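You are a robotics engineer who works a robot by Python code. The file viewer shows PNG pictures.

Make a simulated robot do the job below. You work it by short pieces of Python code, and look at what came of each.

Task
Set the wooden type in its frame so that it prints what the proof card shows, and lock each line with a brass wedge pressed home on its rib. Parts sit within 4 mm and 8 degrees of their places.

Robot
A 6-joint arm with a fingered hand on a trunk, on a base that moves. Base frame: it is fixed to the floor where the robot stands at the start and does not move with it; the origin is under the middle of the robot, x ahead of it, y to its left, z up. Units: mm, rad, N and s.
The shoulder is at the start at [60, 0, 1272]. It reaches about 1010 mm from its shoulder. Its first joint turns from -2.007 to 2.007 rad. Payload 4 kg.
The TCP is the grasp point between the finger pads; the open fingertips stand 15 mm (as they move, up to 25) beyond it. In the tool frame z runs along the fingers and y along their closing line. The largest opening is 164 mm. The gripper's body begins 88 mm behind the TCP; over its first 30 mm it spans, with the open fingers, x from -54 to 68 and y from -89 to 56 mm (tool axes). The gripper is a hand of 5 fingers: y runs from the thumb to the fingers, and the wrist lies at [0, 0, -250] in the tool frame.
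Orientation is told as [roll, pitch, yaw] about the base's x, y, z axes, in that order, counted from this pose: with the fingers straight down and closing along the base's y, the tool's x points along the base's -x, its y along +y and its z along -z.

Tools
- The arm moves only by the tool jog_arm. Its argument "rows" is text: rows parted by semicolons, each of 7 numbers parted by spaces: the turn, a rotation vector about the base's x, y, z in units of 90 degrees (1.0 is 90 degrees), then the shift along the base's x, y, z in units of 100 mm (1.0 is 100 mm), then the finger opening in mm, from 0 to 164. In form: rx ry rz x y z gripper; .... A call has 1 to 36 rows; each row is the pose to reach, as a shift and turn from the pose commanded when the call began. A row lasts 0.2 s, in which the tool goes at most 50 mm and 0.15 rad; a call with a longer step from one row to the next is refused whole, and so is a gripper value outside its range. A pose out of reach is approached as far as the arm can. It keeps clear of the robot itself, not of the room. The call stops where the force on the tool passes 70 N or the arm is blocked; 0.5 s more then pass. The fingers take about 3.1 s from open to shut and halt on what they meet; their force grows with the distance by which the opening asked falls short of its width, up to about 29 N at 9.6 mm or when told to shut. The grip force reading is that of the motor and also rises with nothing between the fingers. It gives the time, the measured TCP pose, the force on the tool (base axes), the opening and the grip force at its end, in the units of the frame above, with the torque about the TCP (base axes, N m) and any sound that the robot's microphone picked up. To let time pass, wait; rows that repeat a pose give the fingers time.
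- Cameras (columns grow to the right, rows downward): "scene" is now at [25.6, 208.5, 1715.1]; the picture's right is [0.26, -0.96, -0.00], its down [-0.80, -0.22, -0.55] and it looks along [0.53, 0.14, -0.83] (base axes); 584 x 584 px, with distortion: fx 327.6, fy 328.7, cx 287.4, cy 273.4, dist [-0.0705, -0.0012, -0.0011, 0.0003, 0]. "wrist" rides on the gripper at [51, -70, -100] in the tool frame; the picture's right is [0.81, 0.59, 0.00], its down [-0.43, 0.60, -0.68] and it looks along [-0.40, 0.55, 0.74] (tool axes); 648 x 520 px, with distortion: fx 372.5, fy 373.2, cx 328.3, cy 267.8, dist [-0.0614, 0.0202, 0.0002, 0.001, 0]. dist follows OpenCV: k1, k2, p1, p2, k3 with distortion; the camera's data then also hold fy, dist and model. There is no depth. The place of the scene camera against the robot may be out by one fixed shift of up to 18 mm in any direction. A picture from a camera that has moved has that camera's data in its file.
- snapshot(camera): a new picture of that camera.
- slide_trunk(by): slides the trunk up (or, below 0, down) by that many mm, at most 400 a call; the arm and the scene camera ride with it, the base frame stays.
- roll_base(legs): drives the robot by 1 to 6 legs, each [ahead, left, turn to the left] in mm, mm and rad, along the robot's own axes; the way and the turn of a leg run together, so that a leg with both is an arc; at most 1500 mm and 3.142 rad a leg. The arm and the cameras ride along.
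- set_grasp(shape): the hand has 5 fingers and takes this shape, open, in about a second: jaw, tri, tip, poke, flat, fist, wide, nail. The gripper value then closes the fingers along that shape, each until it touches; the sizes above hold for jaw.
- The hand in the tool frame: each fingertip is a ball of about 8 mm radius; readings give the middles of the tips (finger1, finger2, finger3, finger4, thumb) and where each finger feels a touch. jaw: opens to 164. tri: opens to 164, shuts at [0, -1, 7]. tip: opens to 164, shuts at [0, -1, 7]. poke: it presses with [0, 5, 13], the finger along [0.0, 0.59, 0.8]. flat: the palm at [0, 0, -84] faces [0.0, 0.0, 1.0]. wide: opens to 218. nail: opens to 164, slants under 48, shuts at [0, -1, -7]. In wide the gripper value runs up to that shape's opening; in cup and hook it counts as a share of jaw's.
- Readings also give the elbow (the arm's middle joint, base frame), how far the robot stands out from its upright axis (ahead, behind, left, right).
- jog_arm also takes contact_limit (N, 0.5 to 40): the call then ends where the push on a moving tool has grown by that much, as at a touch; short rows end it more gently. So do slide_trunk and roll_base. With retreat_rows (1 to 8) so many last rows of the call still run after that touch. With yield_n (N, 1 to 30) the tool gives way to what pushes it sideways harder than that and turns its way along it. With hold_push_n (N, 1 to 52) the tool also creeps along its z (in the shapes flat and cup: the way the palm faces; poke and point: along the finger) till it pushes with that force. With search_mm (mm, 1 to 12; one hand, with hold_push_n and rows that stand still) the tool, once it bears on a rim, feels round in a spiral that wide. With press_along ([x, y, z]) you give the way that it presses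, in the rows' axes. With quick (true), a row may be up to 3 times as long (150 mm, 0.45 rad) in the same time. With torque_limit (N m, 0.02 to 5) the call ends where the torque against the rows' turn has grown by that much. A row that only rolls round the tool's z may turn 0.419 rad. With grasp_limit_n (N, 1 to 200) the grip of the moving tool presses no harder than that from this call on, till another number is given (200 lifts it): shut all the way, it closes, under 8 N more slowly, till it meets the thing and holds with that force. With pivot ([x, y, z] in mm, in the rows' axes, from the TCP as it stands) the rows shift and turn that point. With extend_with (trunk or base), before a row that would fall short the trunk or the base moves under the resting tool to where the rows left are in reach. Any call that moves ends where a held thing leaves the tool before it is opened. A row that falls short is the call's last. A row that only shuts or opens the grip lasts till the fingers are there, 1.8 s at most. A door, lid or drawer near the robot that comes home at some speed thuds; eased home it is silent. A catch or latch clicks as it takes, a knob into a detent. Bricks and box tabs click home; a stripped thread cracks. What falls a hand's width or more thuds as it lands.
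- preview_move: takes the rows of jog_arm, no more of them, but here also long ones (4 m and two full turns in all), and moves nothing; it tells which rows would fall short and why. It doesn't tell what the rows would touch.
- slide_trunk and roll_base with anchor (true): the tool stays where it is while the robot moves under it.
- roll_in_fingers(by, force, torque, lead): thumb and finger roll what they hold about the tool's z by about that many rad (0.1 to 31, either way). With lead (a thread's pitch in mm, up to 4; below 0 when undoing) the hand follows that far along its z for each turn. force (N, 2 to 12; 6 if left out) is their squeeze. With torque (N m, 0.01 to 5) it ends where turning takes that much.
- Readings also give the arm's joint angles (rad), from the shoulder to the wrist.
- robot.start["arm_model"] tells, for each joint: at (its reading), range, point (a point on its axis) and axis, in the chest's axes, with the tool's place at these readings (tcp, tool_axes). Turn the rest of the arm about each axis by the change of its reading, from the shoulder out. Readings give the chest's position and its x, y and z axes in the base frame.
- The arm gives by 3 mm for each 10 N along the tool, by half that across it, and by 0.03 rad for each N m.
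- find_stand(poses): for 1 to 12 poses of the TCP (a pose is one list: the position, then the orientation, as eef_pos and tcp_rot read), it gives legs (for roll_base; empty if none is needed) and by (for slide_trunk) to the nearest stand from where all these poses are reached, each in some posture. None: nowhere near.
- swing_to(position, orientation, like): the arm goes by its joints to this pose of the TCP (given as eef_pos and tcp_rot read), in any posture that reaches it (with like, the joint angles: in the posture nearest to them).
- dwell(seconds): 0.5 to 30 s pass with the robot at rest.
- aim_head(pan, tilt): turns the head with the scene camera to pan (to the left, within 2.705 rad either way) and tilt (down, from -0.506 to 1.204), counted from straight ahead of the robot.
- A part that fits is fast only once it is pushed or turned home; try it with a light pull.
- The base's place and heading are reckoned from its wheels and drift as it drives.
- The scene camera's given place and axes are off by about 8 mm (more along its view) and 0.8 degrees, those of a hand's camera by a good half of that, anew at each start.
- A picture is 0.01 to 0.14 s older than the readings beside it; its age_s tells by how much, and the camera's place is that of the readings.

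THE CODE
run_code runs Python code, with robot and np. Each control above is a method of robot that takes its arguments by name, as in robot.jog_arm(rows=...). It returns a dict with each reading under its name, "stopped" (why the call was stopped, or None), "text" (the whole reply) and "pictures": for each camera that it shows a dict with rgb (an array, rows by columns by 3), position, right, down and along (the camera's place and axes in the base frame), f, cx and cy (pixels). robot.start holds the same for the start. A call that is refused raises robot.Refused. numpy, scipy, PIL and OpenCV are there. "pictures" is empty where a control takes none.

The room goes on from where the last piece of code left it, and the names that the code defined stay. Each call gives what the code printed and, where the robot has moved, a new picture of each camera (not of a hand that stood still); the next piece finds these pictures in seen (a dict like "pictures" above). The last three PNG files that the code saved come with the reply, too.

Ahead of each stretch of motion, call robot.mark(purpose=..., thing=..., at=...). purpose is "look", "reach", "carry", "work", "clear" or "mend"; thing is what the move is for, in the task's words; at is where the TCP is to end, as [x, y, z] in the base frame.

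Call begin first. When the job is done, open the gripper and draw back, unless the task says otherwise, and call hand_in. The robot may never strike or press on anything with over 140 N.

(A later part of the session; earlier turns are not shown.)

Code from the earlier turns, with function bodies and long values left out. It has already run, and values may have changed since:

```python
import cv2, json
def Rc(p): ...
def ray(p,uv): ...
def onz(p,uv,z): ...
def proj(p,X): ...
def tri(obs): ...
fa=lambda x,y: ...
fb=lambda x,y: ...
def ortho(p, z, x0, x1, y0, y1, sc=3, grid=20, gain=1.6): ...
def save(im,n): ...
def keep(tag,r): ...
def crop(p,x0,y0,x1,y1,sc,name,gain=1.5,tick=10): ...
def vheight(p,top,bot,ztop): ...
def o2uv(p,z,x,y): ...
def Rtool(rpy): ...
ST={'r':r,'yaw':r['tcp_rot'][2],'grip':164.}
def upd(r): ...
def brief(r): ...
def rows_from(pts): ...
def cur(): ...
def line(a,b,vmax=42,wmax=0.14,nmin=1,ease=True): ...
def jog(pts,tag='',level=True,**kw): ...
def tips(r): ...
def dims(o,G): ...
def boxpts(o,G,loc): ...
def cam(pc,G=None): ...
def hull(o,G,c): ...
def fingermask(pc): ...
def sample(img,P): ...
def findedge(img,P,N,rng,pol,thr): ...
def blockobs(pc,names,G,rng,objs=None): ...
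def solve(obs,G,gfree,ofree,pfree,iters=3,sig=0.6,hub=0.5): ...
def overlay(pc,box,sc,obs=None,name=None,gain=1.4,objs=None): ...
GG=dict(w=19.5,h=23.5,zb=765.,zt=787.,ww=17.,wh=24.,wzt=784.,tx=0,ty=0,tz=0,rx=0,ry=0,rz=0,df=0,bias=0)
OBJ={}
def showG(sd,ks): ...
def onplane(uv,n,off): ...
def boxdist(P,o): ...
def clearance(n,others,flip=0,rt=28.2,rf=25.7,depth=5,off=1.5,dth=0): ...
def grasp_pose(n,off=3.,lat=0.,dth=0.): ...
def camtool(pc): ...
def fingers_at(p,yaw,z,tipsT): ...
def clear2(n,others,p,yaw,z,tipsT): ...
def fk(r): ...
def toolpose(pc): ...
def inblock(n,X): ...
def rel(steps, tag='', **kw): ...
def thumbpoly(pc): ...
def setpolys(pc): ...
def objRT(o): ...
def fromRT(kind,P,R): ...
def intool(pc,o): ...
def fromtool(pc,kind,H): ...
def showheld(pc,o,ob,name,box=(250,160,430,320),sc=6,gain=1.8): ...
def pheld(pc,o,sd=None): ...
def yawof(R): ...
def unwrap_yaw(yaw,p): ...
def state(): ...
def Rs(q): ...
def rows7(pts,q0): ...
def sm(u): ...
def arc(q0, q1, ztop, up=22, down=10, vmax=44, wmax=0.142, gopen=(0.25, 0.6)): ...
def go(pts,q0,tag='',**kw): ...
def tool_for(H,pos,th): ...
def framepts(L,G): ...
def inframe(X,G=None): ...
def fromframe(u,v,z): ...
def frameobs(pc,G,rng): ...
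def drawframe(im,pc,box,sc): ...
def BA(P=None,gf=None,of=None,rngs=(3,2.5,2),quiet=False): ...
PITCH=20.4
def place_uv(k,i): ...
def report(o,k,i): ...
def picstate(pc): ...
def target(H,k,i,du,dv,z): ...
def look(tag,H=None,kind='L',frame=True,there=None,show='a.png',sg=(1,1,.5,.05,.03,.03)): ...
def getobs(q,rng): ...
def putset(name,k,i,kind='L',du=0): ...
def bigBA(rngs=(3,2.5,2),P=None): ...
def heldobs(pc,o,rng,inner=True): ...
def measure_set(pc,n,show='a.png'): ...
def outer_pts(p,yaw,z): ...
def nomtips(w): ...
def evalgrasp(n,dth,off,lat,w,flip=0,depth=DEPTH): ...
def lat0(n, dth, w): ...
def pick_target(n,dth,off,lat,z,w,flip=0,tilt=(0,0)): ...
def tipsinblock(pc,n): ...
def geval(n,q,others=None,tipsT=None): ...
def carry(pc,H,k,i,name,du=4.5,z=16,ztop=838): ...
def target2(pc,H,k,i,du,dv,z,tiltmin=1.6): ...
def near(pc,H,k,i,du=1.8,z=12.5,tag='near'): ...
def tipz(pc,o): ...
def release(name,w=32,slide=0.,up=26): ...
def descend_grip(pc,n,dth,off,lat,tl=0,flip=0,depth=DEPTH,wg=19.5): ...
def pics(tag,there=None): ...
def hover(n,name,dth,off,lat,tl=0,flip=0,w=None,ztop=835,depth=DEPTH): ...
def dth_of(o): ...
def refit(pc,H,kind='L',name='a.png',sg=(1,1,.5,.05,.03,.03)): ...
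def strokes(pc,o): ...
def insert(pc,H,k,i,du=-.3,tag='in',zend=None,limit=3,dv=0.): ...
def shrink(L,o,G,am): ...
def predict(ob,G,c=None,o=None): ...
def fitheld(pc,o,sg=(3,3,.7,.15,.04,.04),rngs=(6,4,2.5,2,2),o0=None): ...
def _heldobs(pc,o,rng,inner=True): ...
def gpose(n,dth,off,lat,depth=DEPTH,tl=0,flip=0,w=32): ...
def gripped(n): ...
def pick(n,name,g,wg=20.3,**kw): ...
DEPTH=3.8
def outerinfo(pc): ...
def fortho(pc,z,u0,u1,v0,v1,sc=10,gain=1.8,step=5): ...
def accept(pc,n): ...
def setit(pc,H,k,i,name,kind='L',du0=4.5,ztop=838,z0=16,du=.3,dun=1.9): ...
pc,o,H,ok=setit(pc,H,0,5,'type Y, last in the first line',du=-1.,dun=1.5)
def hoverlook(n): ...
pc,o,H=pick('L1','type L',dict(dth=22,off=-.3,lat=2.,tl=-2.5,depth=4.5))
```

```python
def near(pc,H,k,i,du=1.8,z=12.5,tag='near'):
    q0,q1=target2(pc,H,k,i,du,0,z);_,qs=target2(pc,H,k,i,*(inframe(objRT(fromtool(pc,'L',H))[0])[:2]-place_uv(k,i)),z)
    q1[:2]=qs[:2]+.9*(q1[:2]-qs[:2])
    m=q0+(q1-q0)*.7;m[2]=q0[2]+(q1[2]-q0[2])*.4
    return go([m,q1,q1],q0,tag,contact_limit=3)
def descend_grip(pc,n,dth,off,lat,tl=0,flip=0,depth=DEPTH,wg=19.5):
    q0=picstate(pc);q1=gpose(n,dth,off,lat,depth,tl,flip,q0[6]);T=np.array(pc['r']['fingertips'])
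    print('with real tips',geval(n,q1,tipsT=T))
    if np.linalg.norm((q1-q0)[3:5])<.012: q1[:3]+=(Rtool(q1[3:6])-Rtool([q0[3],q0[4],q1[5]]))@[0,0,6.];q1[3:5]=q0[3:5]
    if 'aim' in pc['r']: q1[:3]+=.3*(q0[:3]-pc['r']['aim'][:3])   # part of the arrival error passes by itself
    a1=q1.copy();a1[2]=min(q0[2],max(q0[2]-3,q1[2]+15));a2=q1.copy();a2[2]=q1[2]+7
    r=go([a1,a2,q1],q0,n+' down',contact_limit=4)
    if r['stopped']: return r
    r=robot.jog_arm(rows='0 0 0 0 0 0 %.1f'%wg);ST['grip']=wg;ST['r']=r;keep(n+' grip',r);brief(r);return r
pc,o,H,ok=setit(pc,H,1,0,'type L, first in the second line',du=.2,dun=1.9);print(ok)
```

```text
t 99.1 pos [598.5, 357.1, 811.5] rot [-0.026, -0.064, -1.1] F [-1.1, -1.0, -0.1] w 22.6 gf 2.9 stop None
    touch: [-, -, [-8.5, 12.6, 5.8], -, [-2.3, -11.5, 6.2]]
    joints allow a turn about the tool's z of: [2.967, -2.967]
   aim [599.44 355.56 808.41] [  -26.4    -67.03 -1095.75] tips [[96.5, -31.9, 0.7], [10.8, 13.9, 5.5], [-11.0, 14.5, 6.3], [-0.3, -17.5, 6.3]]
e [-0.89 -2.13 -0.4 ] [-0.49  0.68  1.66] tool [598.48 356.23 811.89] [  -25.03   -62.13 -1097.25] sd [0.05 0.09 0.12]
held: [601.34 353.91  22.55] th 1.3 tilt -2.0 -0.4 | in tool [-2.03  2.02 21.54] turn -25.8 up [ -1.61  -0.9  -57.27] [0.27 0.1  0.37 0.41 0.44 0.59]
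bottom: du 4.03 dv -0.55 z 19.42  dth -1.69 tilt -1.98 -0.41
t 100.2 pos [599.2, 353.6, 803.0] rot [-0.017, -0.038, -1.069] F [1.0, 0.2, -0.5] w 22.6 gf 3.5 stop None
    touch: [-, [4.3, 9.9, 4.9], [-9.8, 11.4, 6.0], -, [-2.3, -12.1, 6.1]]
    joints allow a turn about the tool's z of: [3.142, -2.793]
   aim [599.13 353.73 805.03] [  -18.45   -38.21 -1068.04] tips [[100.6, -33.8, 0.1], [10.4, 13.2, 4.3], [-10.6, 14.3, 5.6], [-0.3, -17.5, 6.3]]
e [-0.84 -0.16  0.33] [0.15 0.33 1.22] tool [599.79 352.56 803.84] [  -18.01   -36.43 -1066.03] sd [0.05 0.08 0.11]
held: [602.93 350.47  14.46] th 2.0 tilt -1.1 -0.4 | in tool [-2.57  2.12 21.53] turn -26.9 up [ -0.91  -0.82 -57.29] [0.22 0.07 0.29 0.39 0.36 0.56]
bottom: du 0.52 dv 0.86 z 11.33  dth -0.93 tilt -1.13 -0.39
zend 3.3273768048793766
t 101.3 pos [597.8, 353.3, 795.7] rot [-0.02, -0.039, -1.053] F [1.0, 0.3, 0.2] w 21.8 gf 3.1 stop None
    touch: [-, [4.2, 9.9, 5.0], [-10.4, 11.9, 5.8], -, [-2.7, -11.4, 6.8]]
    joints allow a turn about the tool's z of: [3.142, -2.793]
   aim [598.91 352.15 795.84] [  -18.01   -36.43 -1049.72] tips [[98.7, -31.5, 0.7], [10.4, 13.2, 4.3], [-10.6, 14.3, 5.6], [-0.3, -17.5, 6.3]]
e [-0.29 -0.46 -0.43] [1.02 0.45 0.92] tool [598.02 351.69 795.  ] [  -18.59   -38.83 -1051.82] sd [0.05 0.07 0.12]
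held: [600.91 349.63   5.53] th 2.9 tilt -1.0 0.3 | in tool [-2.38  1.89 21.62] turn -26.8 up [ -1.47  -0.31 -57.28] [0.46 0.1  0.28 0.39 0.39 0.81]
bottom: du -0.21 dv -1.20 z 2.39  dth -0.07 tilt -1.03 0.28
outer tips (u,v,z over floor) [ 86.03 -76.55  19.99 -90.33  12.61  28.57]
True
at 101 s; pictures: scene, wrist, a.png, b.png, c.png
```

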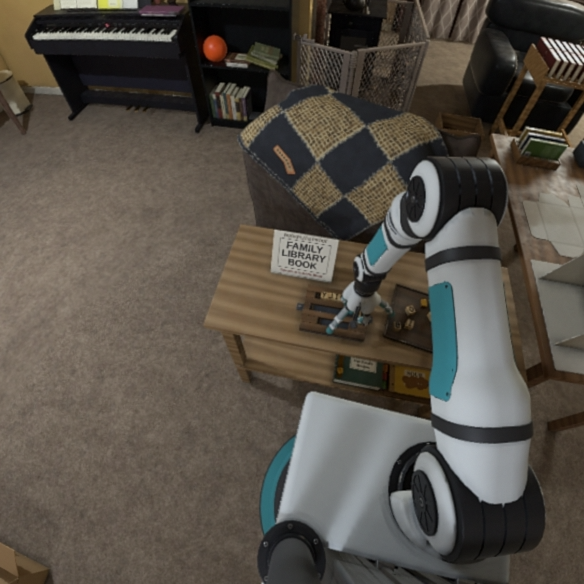

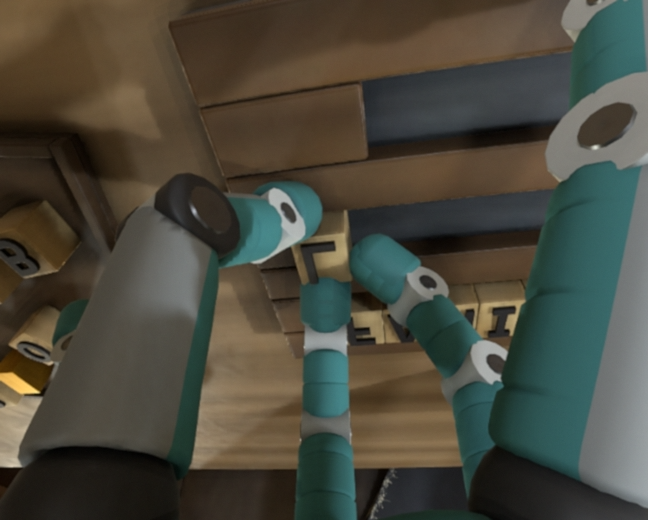

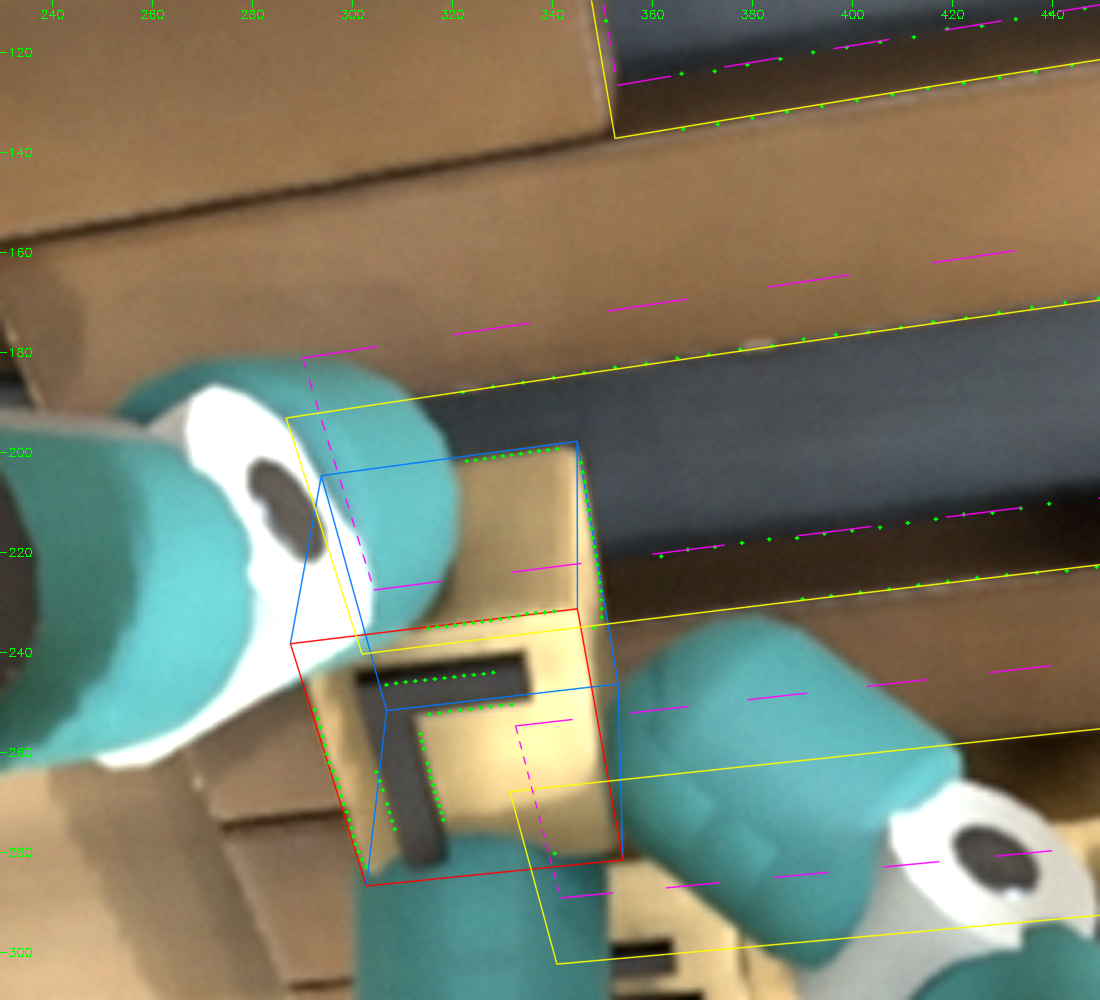

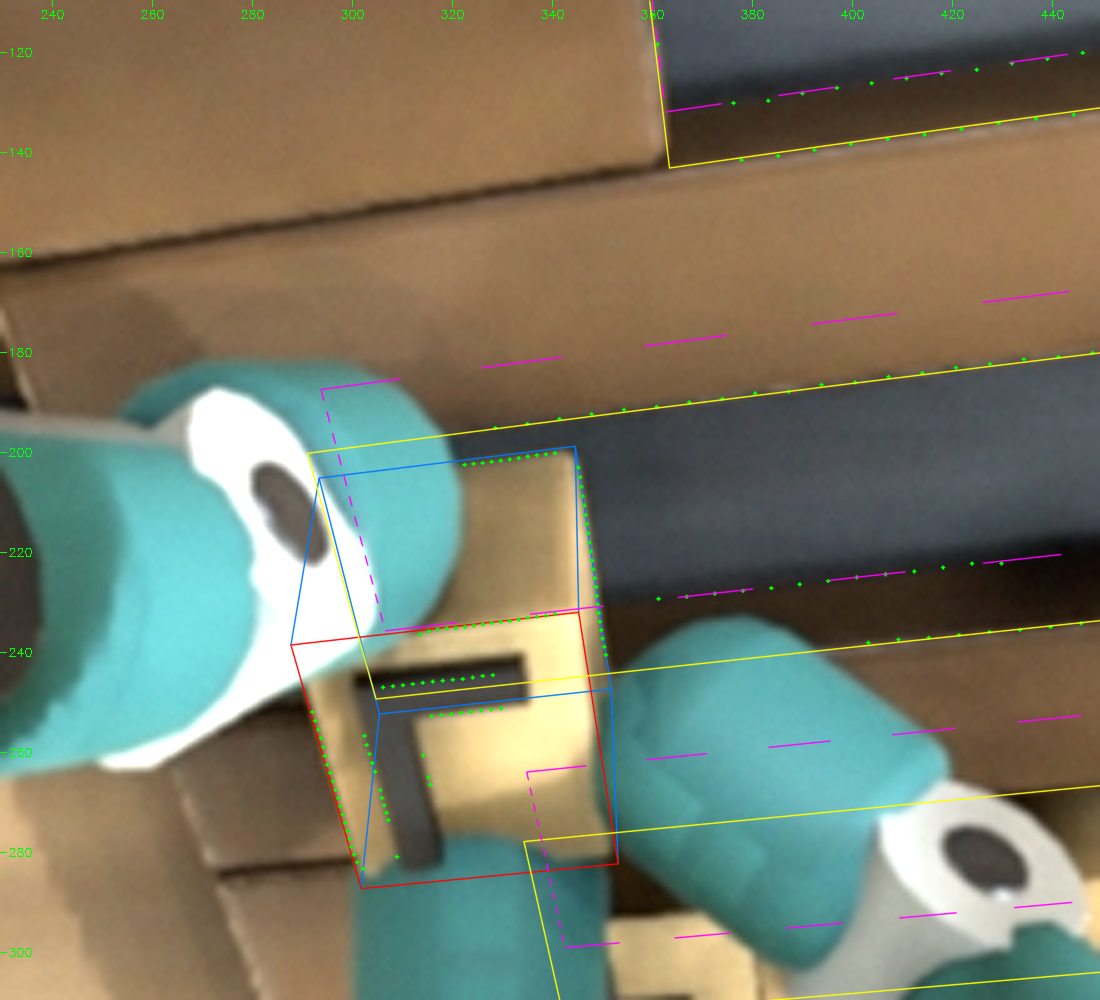

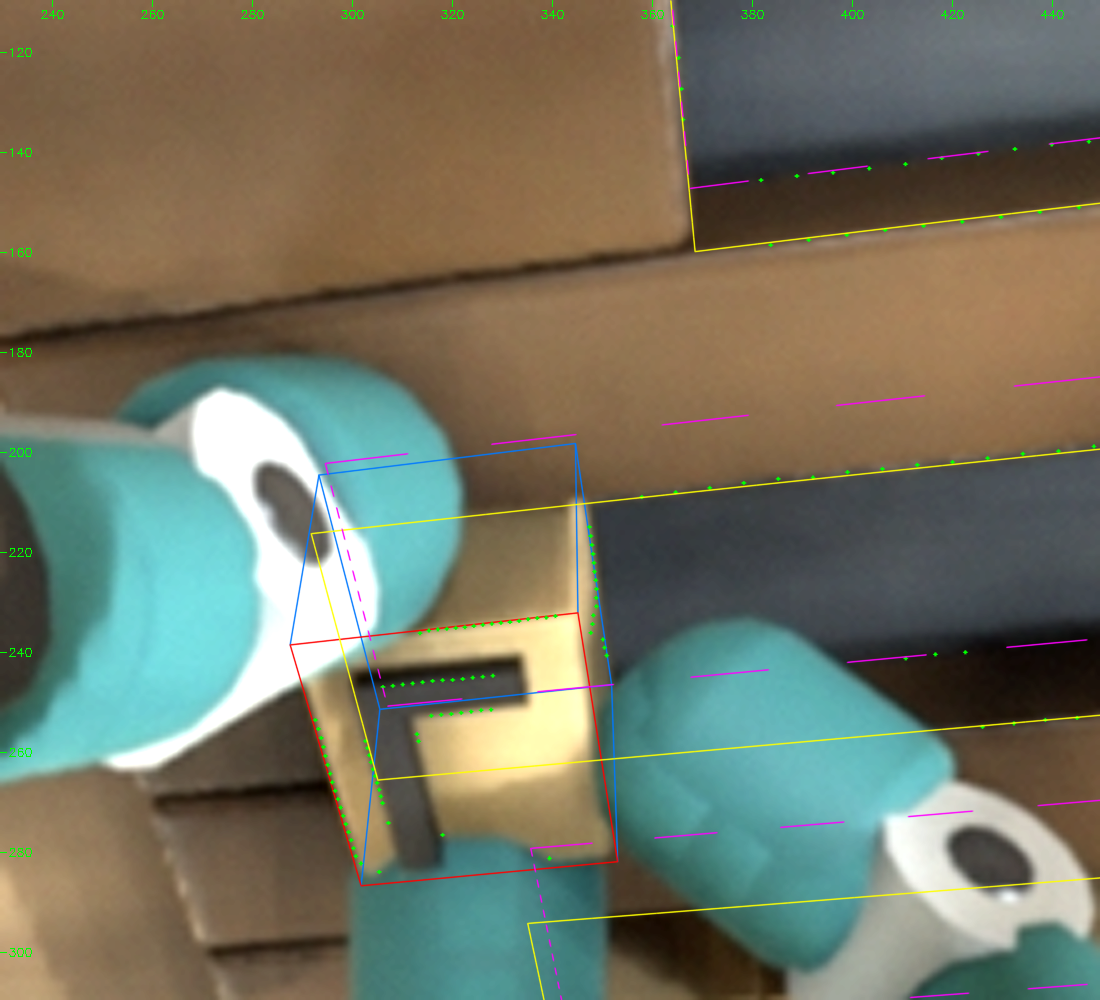

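```python
_t2=target2
def target2(pc,H,k,i,du,dv,z,tiltmin=1.6): return _t2(pc,H,k,i,du,dv,z,tiltmin)
DV=-.15
def place_uv(k,i):
    n=(6,7,4)[k];u0=[GG['uR0'],0,GG['uR2']][k]
    return (u0+PITCH*(i+.5) if i<n else RIB[k]),[GG['v0'],0,GG['v2']][k]+DV
RIB=[141.0,151.3,120.7]
def finish(name,sn,k,i,w=30.5,slide=0,du=0):
    r=release(name,w,slide);putset(sn,k,i,du=du);pc,obs=look(sn+' up');measure_set(pc,sn,show='c.png');return pc
pc=finish('type L','sL2',1,0)
for dth in(18,22): print(dth,geval('I2',gpose('I2',dth,0,2.,4.2,w=31)))
```

```text
t 103.4 pos [596.7, 352.0, 820.5] rot [-0.02, -0.039, -1.053] F [0.3, 1.0, 0.0] w 31.1 gf 0.2 stop None
    joints allow a turn about the tool's z of: [3.142, -2.793]
   tips [[112.2, -35.2, -10.9], [13.2, 17.4, 5.7], [-13.8, 17.2, 6.9], [-109.2, -35.0, -7.3], [0.0, -22.6, 6.9]]
e [-1.71  0.11  0.44] [1.   0.43 0.82] tool [596.61 351.08 820.97] [  -20.77   -36.25 -1050.63] sd [0.06 0.09 0.13]
bottom: du 0.02 dv -0.71 z 0.06  dth 0.14 tilt 0.30 -0.12
18 (array([2.63, 1.78, 1.78]), {}, {}, 785.4, 785.4)
22 (array([3.43, 2.23, 1.23]), {}, {}, 785.4, 785.4)
at 103 s; pictures: scene, wrist, c.png
```

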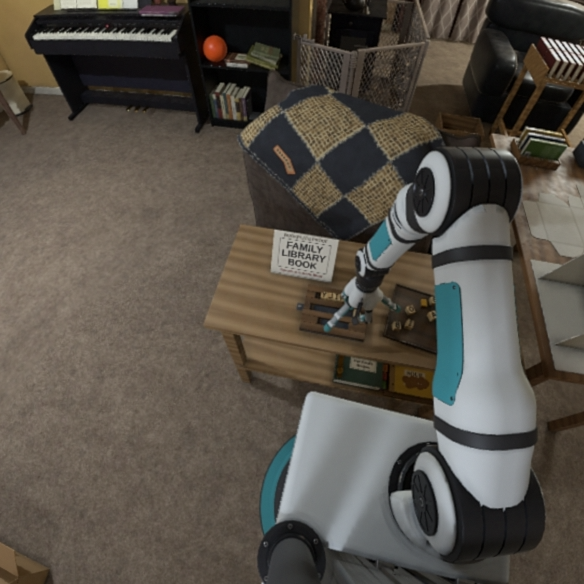

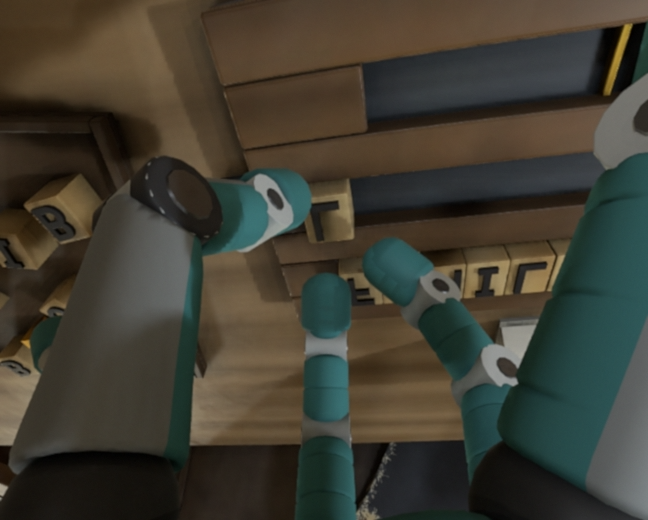

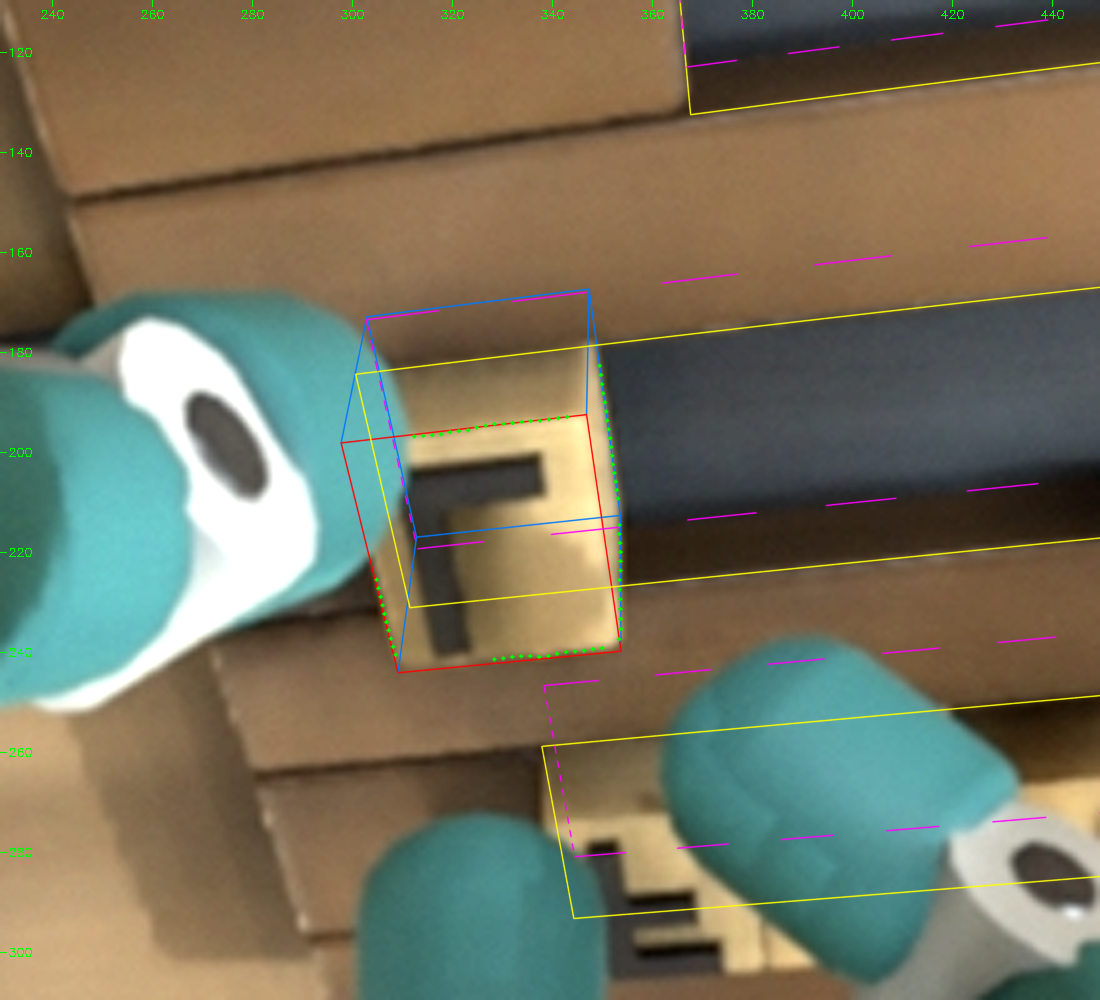

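```python
g=dict(dth=20,off=-.2,lat=2.2,tl=0,depth=4.2);print(geval('I2',gpose('I2',w=34,**g)))
pc,o,H=pick('I2','type I',g,wg=19.4,w=34)
if o is not None and tipz(pc,o).max()<20 and ST['r']['gripper_force']>4:
    pc,o,H,ok=setit(pc,H,1,1,'type I, second in the second line',du=0,dun=2.);print(ok)
```

```text
(array([4.52, 3.26, 3.13]), {}, {}, 785.4, 785.4)
plan (array([4.52, 3.26, 3.13]), {}, {}, 785.4, 785.4)
t 105.1 pos [611.9, 185.5, 810.4] rot [0.0, -0.005, -1.396] F [-0.1, -0.4, 0.3] w 35.0 gf 0.1 stop None
    joints allow a turn about the tool's z of: [3.316, -2.618]
   aim [609.63 186.95 810.95] [    0.      0.  -1391.8] tips [[112.2, -35.2, -10.9], [13.8, 19.6, 6.1], [-15.9, 20.3, 5.6], [-0.5, -25.3, 6.0]]
e [-0.05 -0.59 -0.41] [-0.97 -1.26 -0.09] tool [612.56 184.9  810.28] [    1.51    -4.21 -1395.7 ] sd [0.1  0.04 0.15]
residuals {'B1': 0.42, 'Y1': 0.23, 'O1': 0.29, 'A1': 0.09, 'O2': 0.42, 'I2': 0.22, 'B2': 0.2, 'R2': 0.27}
own fit shift 0.04 -0.04 0.0 103
with real tips (array([3.88, 4.22, 3.71]), {}, {}, 785.4, 785.4)
t 106.3 pos [611.1, 189.2, 790.7] rot [-0.002, -0.005, -1.396] F [-0.5, -0.1, -0.9] w 35.0 gf 0.1 stop None
    joints allow a turn about the tool's z of: [3.316, -2.793]
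   aim [610.52 186.33 790.74] [    1.51    -4.21 -1391.8 ] tips [[112.2, -35.2, -10.9], [13.8, 19.6, 6.1], [-15.9, 20.3, 5.6], [-0.5, -25.3, 6.0]]
t 107.6 pos [611.1, 189.2, 791.1] rot [0.0, -0.005, -1.396] F [-0.2, 0.2, 0.6] w 24.1 gf 11.9 stop None
    mean force: [-0.06, -0.03, 0.21]
    touch: [-, [4.1, 8.0, 3.9], [-9.2, 11.1, 6.4], -, [-2.1, -11.5, 4.3]]
    joints allow a turn about the tool's z of: [3.316, -2.793]
e [-0.38 -0.48 -1.21] [-0.    0.84  0.26] tool [609.36 188.2  791.73] [    2.02    -4.55 -1393.98] sd [0.1  0.03 0.13]
held: [610.58 185.47   0.41] th -10.8 tilt 1.6 -0.3 | in tool [-2.79  0.67 23.41] turn -20.9 up [ -1.81  -0.48 -57.27] [0.24 0.13 0.29 0.67 0.52 0.67]
tips (v,u,z) [  4.35  16.31  18.3   17.15  -1.53  17.93 -17.52  -3.5   18.57] moved 1.1 0.8 -1.0
t 110.1 pos [598.8, 377.6, 808.5] rot [-0.012, -0.035, -1.153] F [0.2, -0.1, 0.0] w 24.8 gf 11.8 stop None
    touch: [-, [2.7, 9.9, 3.6], [-9.8, 10.8, 5.7], -, [-1.3, -11.8, 5.1]]
    joints allow a turn about the tool's z of: [2.967, -2.967]
   aim [598.8  377.8  810.37] [   -8.4    -31.61 -1154.5 ] tips [[89.1, -28.1, 5.3], [8.0, 13.3, 4.2], [-11.1, 15.2, 6.4], [-0.4, -17.1, 4.9]]
e [-0.88 -0.85  0.73] [-0.21  1.1   1.12] tool [598.9  378.29 809.41] [  -14.99   -31.04 -1150.94] sd [0.05 0.09 0.12]
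held: [600.6 374.7  18.1] th 0.2 tilt 0.6 1.8 | in tool [-3.24  0.43 23.5 ] turn -23.8 up [ -3.1    0.57 -57.21] [0.27 0.08 0.31 0.49 0.45 0.7 ]
bottom: du 4.43 dv -0.07 z 14.97  dth -2.78 tilt 0.62 1.84
t 111.2 pos [598.5, 376.8, 805.9] rot [0.007, -0.046, -1.104] F [-0.3, -0.8, -0.2] w 24.7 gf 11.4 stop None
    touch: [-, [3.2, 10.0, 3.8], [-9.0, 10.6, 5.3], -, [-0.6, -12.6, 5.1]]
    joints allow a turn about the tool's z of: [2.967, -2.967]
   aim [598.39 376.17 806.88] [    2.23   -46.94 -1103.16] tips [[89.1, -28.1, 5.3], [9.4, 13.5, 4.0], [-11.2, 15.9, 5.4], [-0.4, -17.1, 4.9]]
e [-0.47 -0.79 -0.69] [-0.55  1.68 -0.25] tool [598.02 376.55 806.72] [    6.06   -45.75 -1104.54] sd [0.05 0.09 0.13]
held: [600.49 372.88  15.42] th 3.9 tilt -0.4 0.1 | in tool [-3.32  0.42 23.55] turn -22.8 up [ -2.3    0.59 -57.25] [0.25 0.07 0.25 0.42 0.41 0.67]
bottom: du 2.62 dv -0.27 z 12.29  dth 0.91 tilt -0.39 0.07
zend 1.0
t 112.4 pos [599.0, 374.0, 795.2] rot [0.005, -0.046, -1.121] F [0.9, -0.4, 0.5] w 24.3 gf 11.0 stop None
    touch: [-, [2.7, 10.3, 5.1], [-8.5, 9.4, 5.7], -, [-2.2, -13.7, 4.4]]
    joints allow a turn about the tool's z of: [2.967, -2.967]
   aim [598.48 373.99 795.43] [    6.06   -45.75 -1120.36] tips [[89.1, -28.1, 5.3], [9.4, 13.5, 4.0], [-10.7, 14.8, 5.5], [0.4, -17.4, 5.1]]
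e [ 0.11 -0.7  -1.08] [-0.07  1.34 -0.52] tool [598.5  374.92 796.51] [    5.42   -46.83 -1119.03] sd [0.06 0.08 0.13]
held: [600.69 371.19   5.18] th 3.3 tilt -1.0 -0.6 | in tool [-3.21  0.21 23.59] turn -22.6 up [ -1.53   0.25 -57.28] [0.36 0.09 0.27 0.43 0.41 0.69]
bottom: du 0.92 dv -0.16 z 2.04  dth 0.38 tilt -1.01 -0.55
outer tips (u,v,z over floor) [106.16 -62.74  15.84 -69.07   7.03  29.66]
True
at 112 s; pictures: scene, wrist, a.png, b.png, c.png
```

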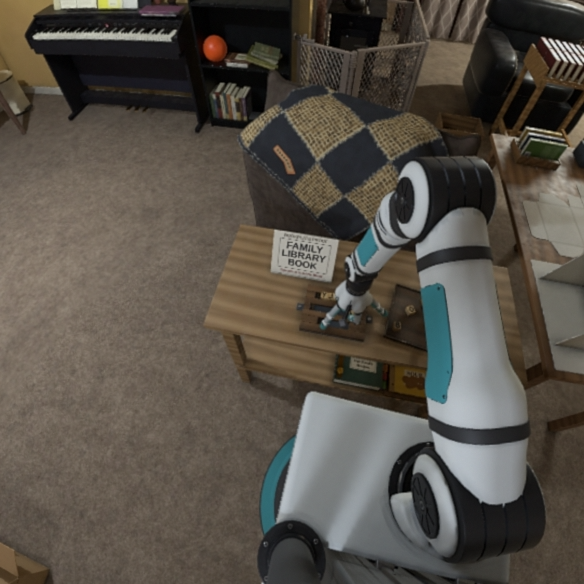

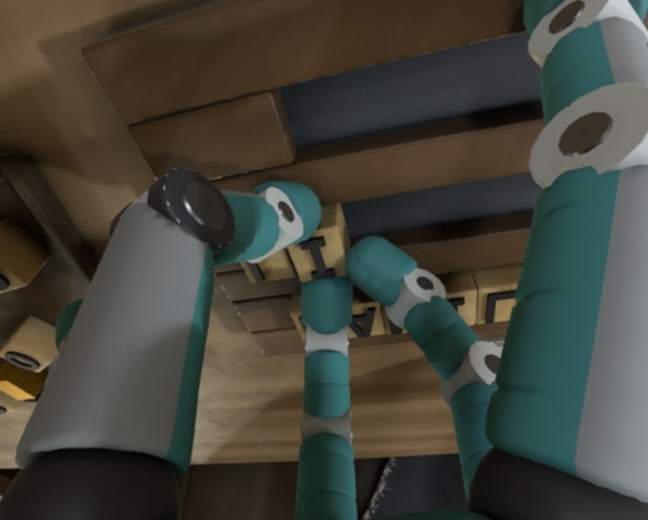

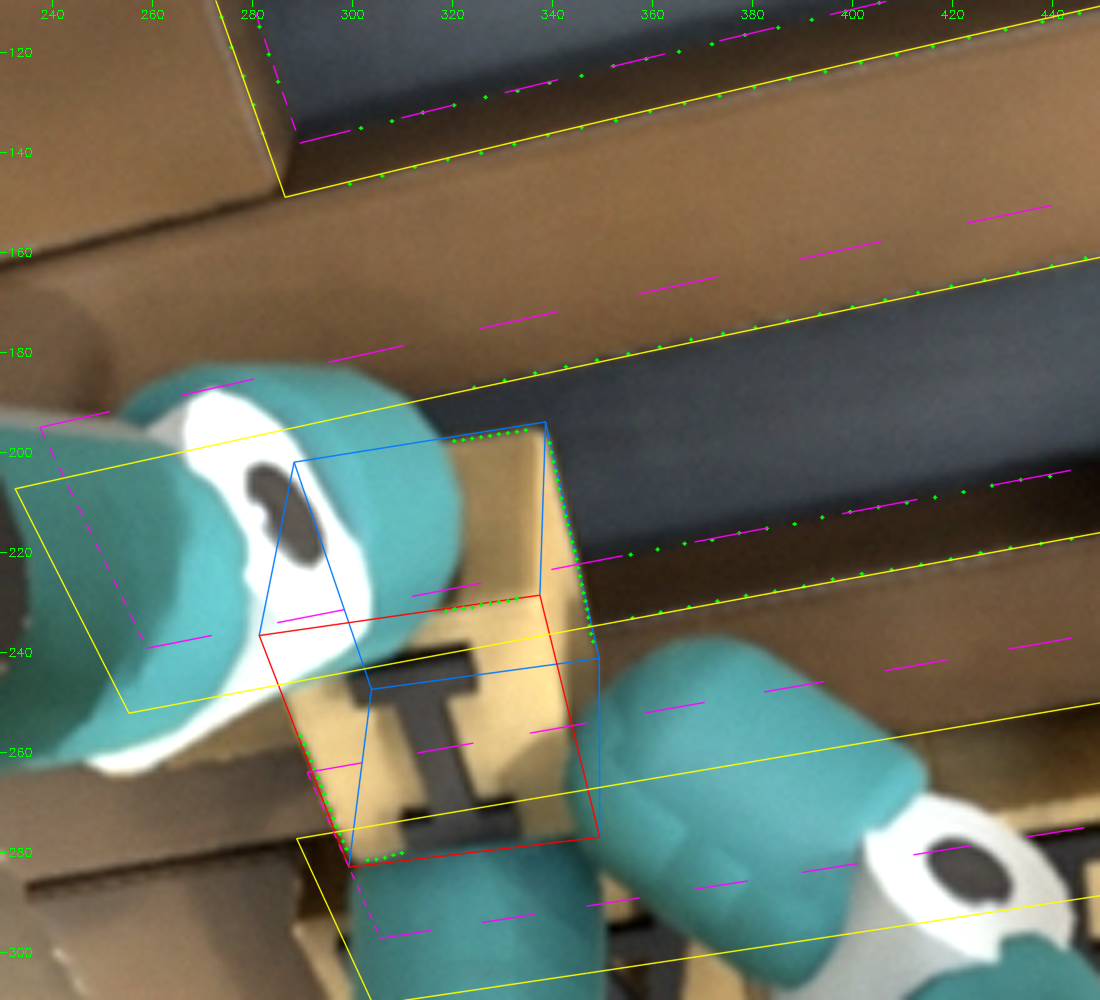

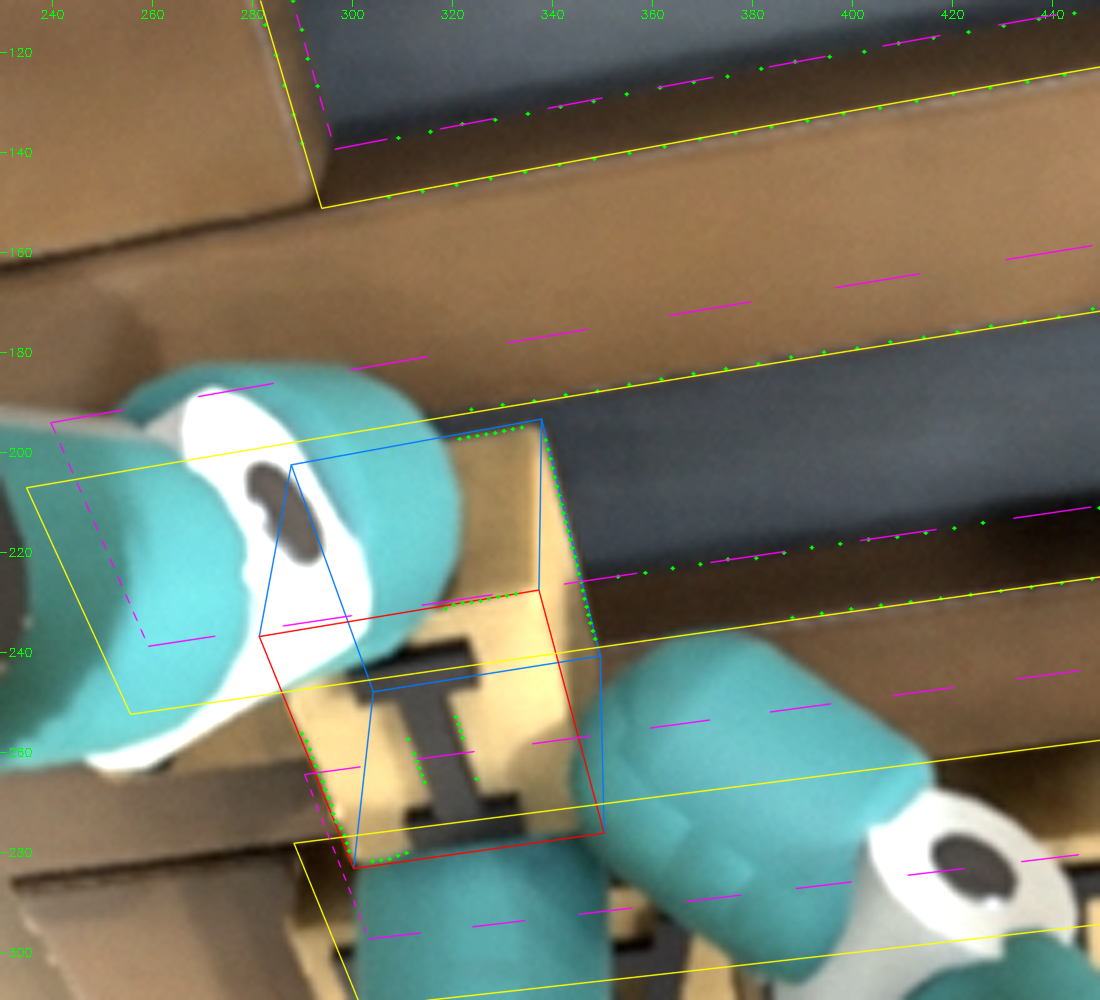

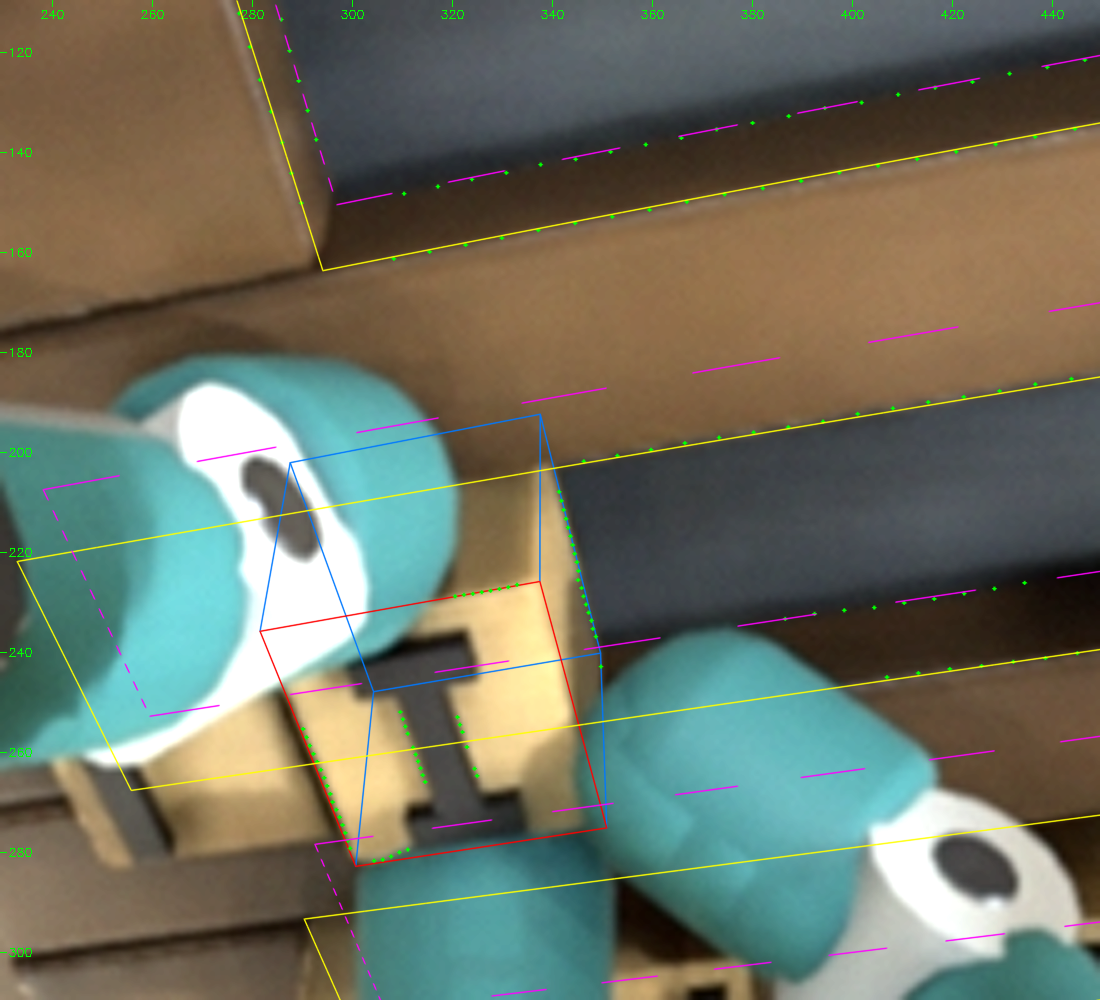

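```python
_save=save;SHOTS=[]
def save(im,n):
    if n in('a.png','b.png','c.png') and ST.get('collect'): SHOTS.append(cv2.resize(im,(440,400),interpolation=cv2.INTER_AREA))
    else: _save(im,n)
def montage():
    S=SHOTS[-6:];S+= [np.zeros_like(S[0])]*((-len(S))%3)
    _save(np.vstack([np.hstack(S[i:i+3]) for i in range(0,len(S),3)]),'m.png');SHOTS.clear()
ST['collect']=True
import io,contextlib
class Quiet:
    def __enter__(s_): s_.b=io.StringIO();s_.c=contextlib.redirect_stdout(s_.b);s_.c.__enter__()
    def __exit__(s_,*a_):
        s_.c.__exit__(*a_)
        for l in s_.b.getvalue().split('\n'):
            if l.startswith(('t ','bottom','tips (','own fit','with real','outer','    touch','    stopped','    sound','residuals','True','False')) or 'sound' in l or 'click' in l: print(l[:230])
def letter(n,name,k,i,g,w=34,du=0,dun=2.,wg=19.4):
    pc,o,H=pick(n,'type '+n[0],g,wg=wg,w=w)
    if o is None or tipz(pc,o).max()>20.3 or ST['r']['gripper_force']<4: return pc,o,H,False
    return setit(pc,H,k,i,name,du=du,dun=dun)
with Quiet():
    pc=finish('type I','sI2',1,1,du=.9)
    g=dict(dth=21,off=-.3,lat=2.2,tl=0,depth=4.4);print('with real',geval('B2',gpose('B2',w=34,**g)))
    pc,o,H,ok=letter('B2','type B, third in the second line',1,2,g,dun=2.6);print(ok)
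montage()
```

```text
t 114.3 pos [598.8, 374.8, 819.9] rot [0.005, -0.046, -1.121] F [-0.1, -0.3, 0.0] w 30.6 gf 0.1 stop None
bottom: du 0.66 dv -0.81 z -0.02  dth -0.17 tilt -0.17 -0.14
with real (array([4.71, 3.28, 3.08]), {}, {}, 785.2, 785.2)
t 115.9 pos [593.3, 225.4, 811.4] rot [0.007, -0.005, -1.044] F [-0.6, -0.1, 0.0] w 34.7 gf 0.0 stop None
residuals {'B1': 0.23, 'O1': 0.28, 'R1': 0.11, 'B2': 0.19, 'W1': 0.13, 'W2': 0.18}
own fit shift -0.05 0.04 0.3 100
with real tips (array([5.52, 3.49, 4.25]), {}, {}, 785.2, 785.2)
t 117.2 pos [592.3, 225.6, 791.6] rot [0.007, -0.004, -1.037] F [-0.6, -0.6, 0.5] w 34.7 gf 0.0 stop None
t 118.5 pos [592.3, 225.7, 791.8] rot [0.005, -0.004, -1.037] F [-0.1, 0.0, 0.1] w 24.3 gf 16.6 stop None
    touch: [-, [4.4, 9.2, 5.0], [-9.5, 12.4, 4.8], -, [-2.3, -10.7, 4.9]]
tips (v,u,z) [  4.8   16.69  18.6   16.51  -3.15  17.52 -18.44  -3.41  17.71] moved 2.3 1.4 -0.4
t 120.8 pos [594.8, 397.3, 809.6] rot [-0.005, -0.031, -1.144] F [0.1, 0.1, 0.5] w 24.4 gf 15.6 stop None
    touch: [-, [2.9, 10.1, 5.0], [-11.4, 12.2, 6.0], -, [-1.9, -11.1, 4.2]]
bottom: du 3.09 dv -1.48 z 13.87  dth -3.17 tilt 1.93 1.83
t 121.5 pos [598.0, 397.0, 808.7] rot [0.005, -0.066, -1.087] F [0.0, 0.2, -0.7] w 24.1 gf 14.4 stop None
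    touch: [-, [3.3, 9.4, 4.7], [-10.0, 11.9, 6.3], -, [-2.1, -11.0, 5.1]]
bottom: du 3.26 dv 0.90 z 14.41  dth -0.19 tilt 0.04 0.63
t 122.9 pos [595.9, 396.9, 799.7] rot [0.005, -0.066, -1.087] F [0.8, 0.5, -0.1] w 24.0 gf 14.1 stop stopped in row 3: the force on the tool changed by as much as was asked; the commanded pose now lies on the row's line, as far al
    touch: [-, [2.6, 10.1, 4.7], [-9.9, 12.7, 4.0], -, [-2.2, -11.3, 4.5]]
    stopped in row 3: the force on the tool changed by as much as was asked; the commanded pose now lies on the row's line, as far along as the tool got
bottom: du 1.96 dv 0.12 z 6.74  dth -0.07 tilt -2.61 -0.44
outer tips (u,v,z over floor) [125.1  -67.58  19.08 -47.43   8.64  36.15]
False
at 123 s; pictures: scene, wrist, m.png
```

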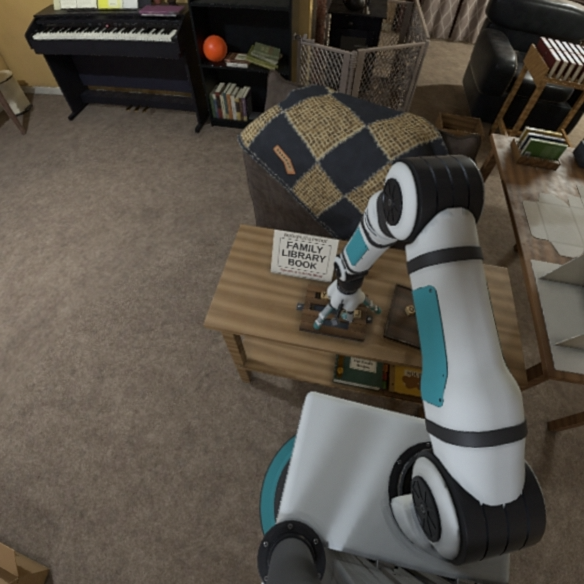

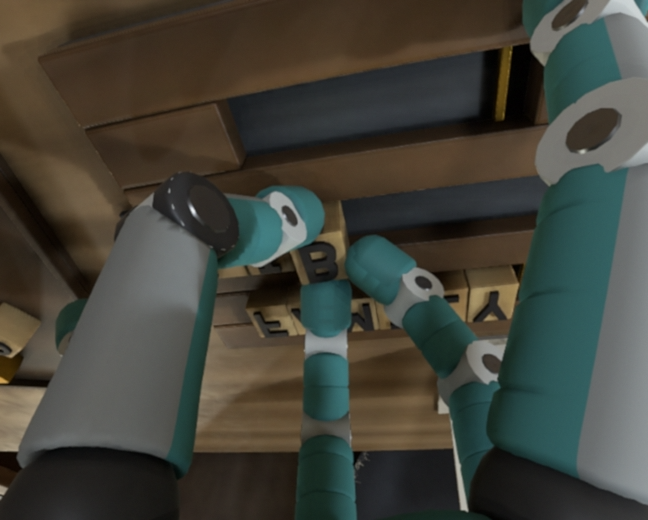

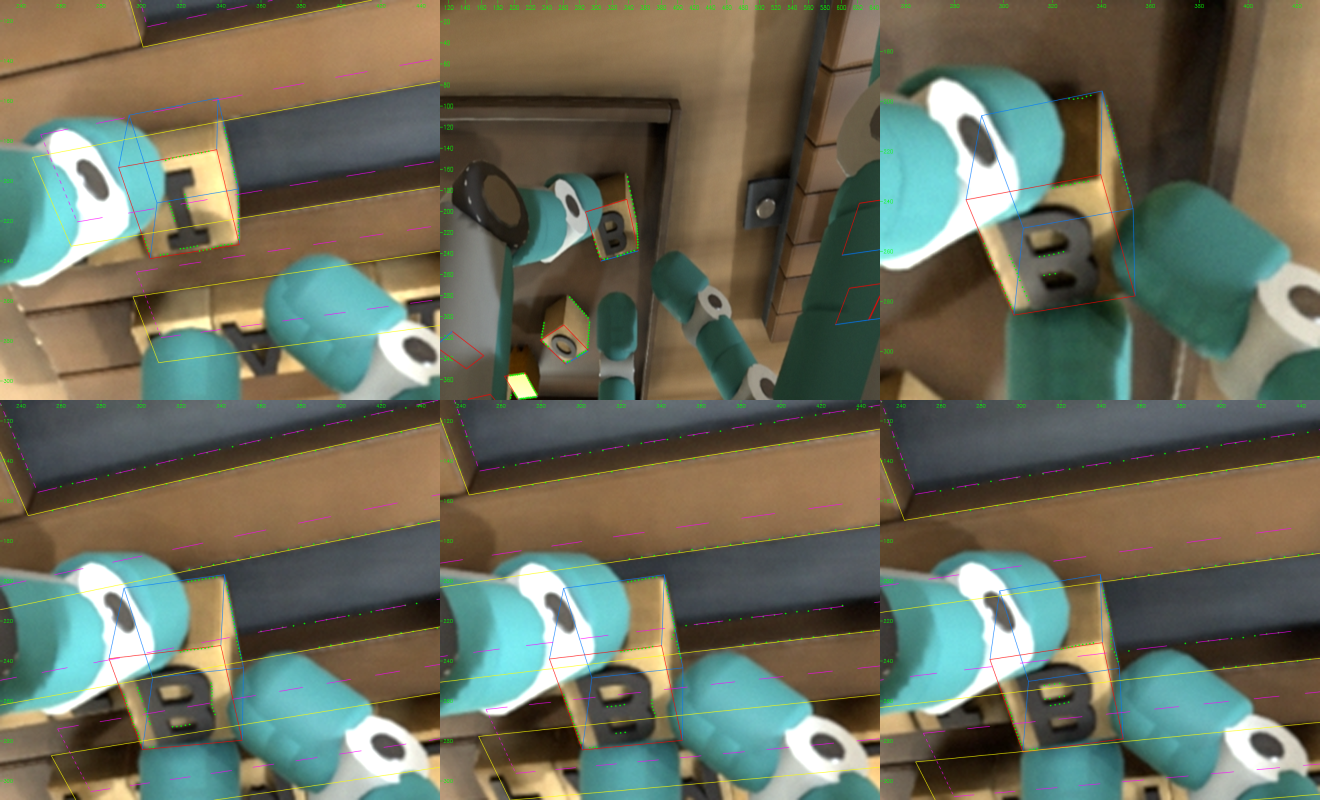

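```python
def finish_in(pc,H,k,i,du=0,z=2.,limit=5):
    q0,a3=target2(pc,H,k,i,du,0,z,99);r=go([(q0+a3)/2,a3],q0,'in2',contact_limit=limit)
    pc,o,H=look('in2 in',H,'L',show='c.png',sg=(.7,.7,.3,.03,.02,.02));d=report(o,k,i);outerinfo(pc);return pc,o,H,d
with Quiet():
    pc,o,H,d=finish_in(pc,H,1,2,du=0,z=2.5)
    if d[2]<5: pc=finish('type B','sB',1,2,du=d[0])
montage()
for n in('R1','R2'):
    for dth in(19,23): print(n,dth,geval(n,gpose(n,dth,0,2.2,4.4,w=33)))
```

```text
t 123.8 pos [595.7, 393.4, 797.4] rot [0.003, -0.066, -1.089] F [1.3, 0.2, 0.0] w 24.0 gf 13.3 stop None
    touch: [-, [2.8, 9.6, 5.1], [-10.2, 11.8, 5.9], -, [-2.2, -10.7, 4.5]]
bottom: du -0.13 dv -0.25 z 3.41  dth 0.17 tilt -1.92 -1.36
outer tips (u,v,z over floor) [122.71 -68.04  15.74 -49.89   8.05  32.61]
t 125.7 pos [595.6, 393.6, 823.1] rot [0.004, -0.067, -1.088] F [0.4, -1.1, -0.4] w 30.2 gf 0.1 stop None
bottom: du 0.09 dv -0.43 z -0.08  dth -0.20 tilt -0.26 -0.13
R1 19 (array([3.91, 2.86, 2.6 ]), {}, {'Y1': 1.5}, 785.2, 785.2)
R1 23 (array([4.7, 3.3, 2. ]), {}, {}, 785.2, 785.2)
R2 19 (array([3.91, 2.86, 2.6 ]), {}, {}, 785.2, 785.2)
R2 23 (array([4.7, 3.3, 2. ]), {}, {}, 785.2, 785.2)
at 126 s; pictures: scene, wrist, m.png
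```

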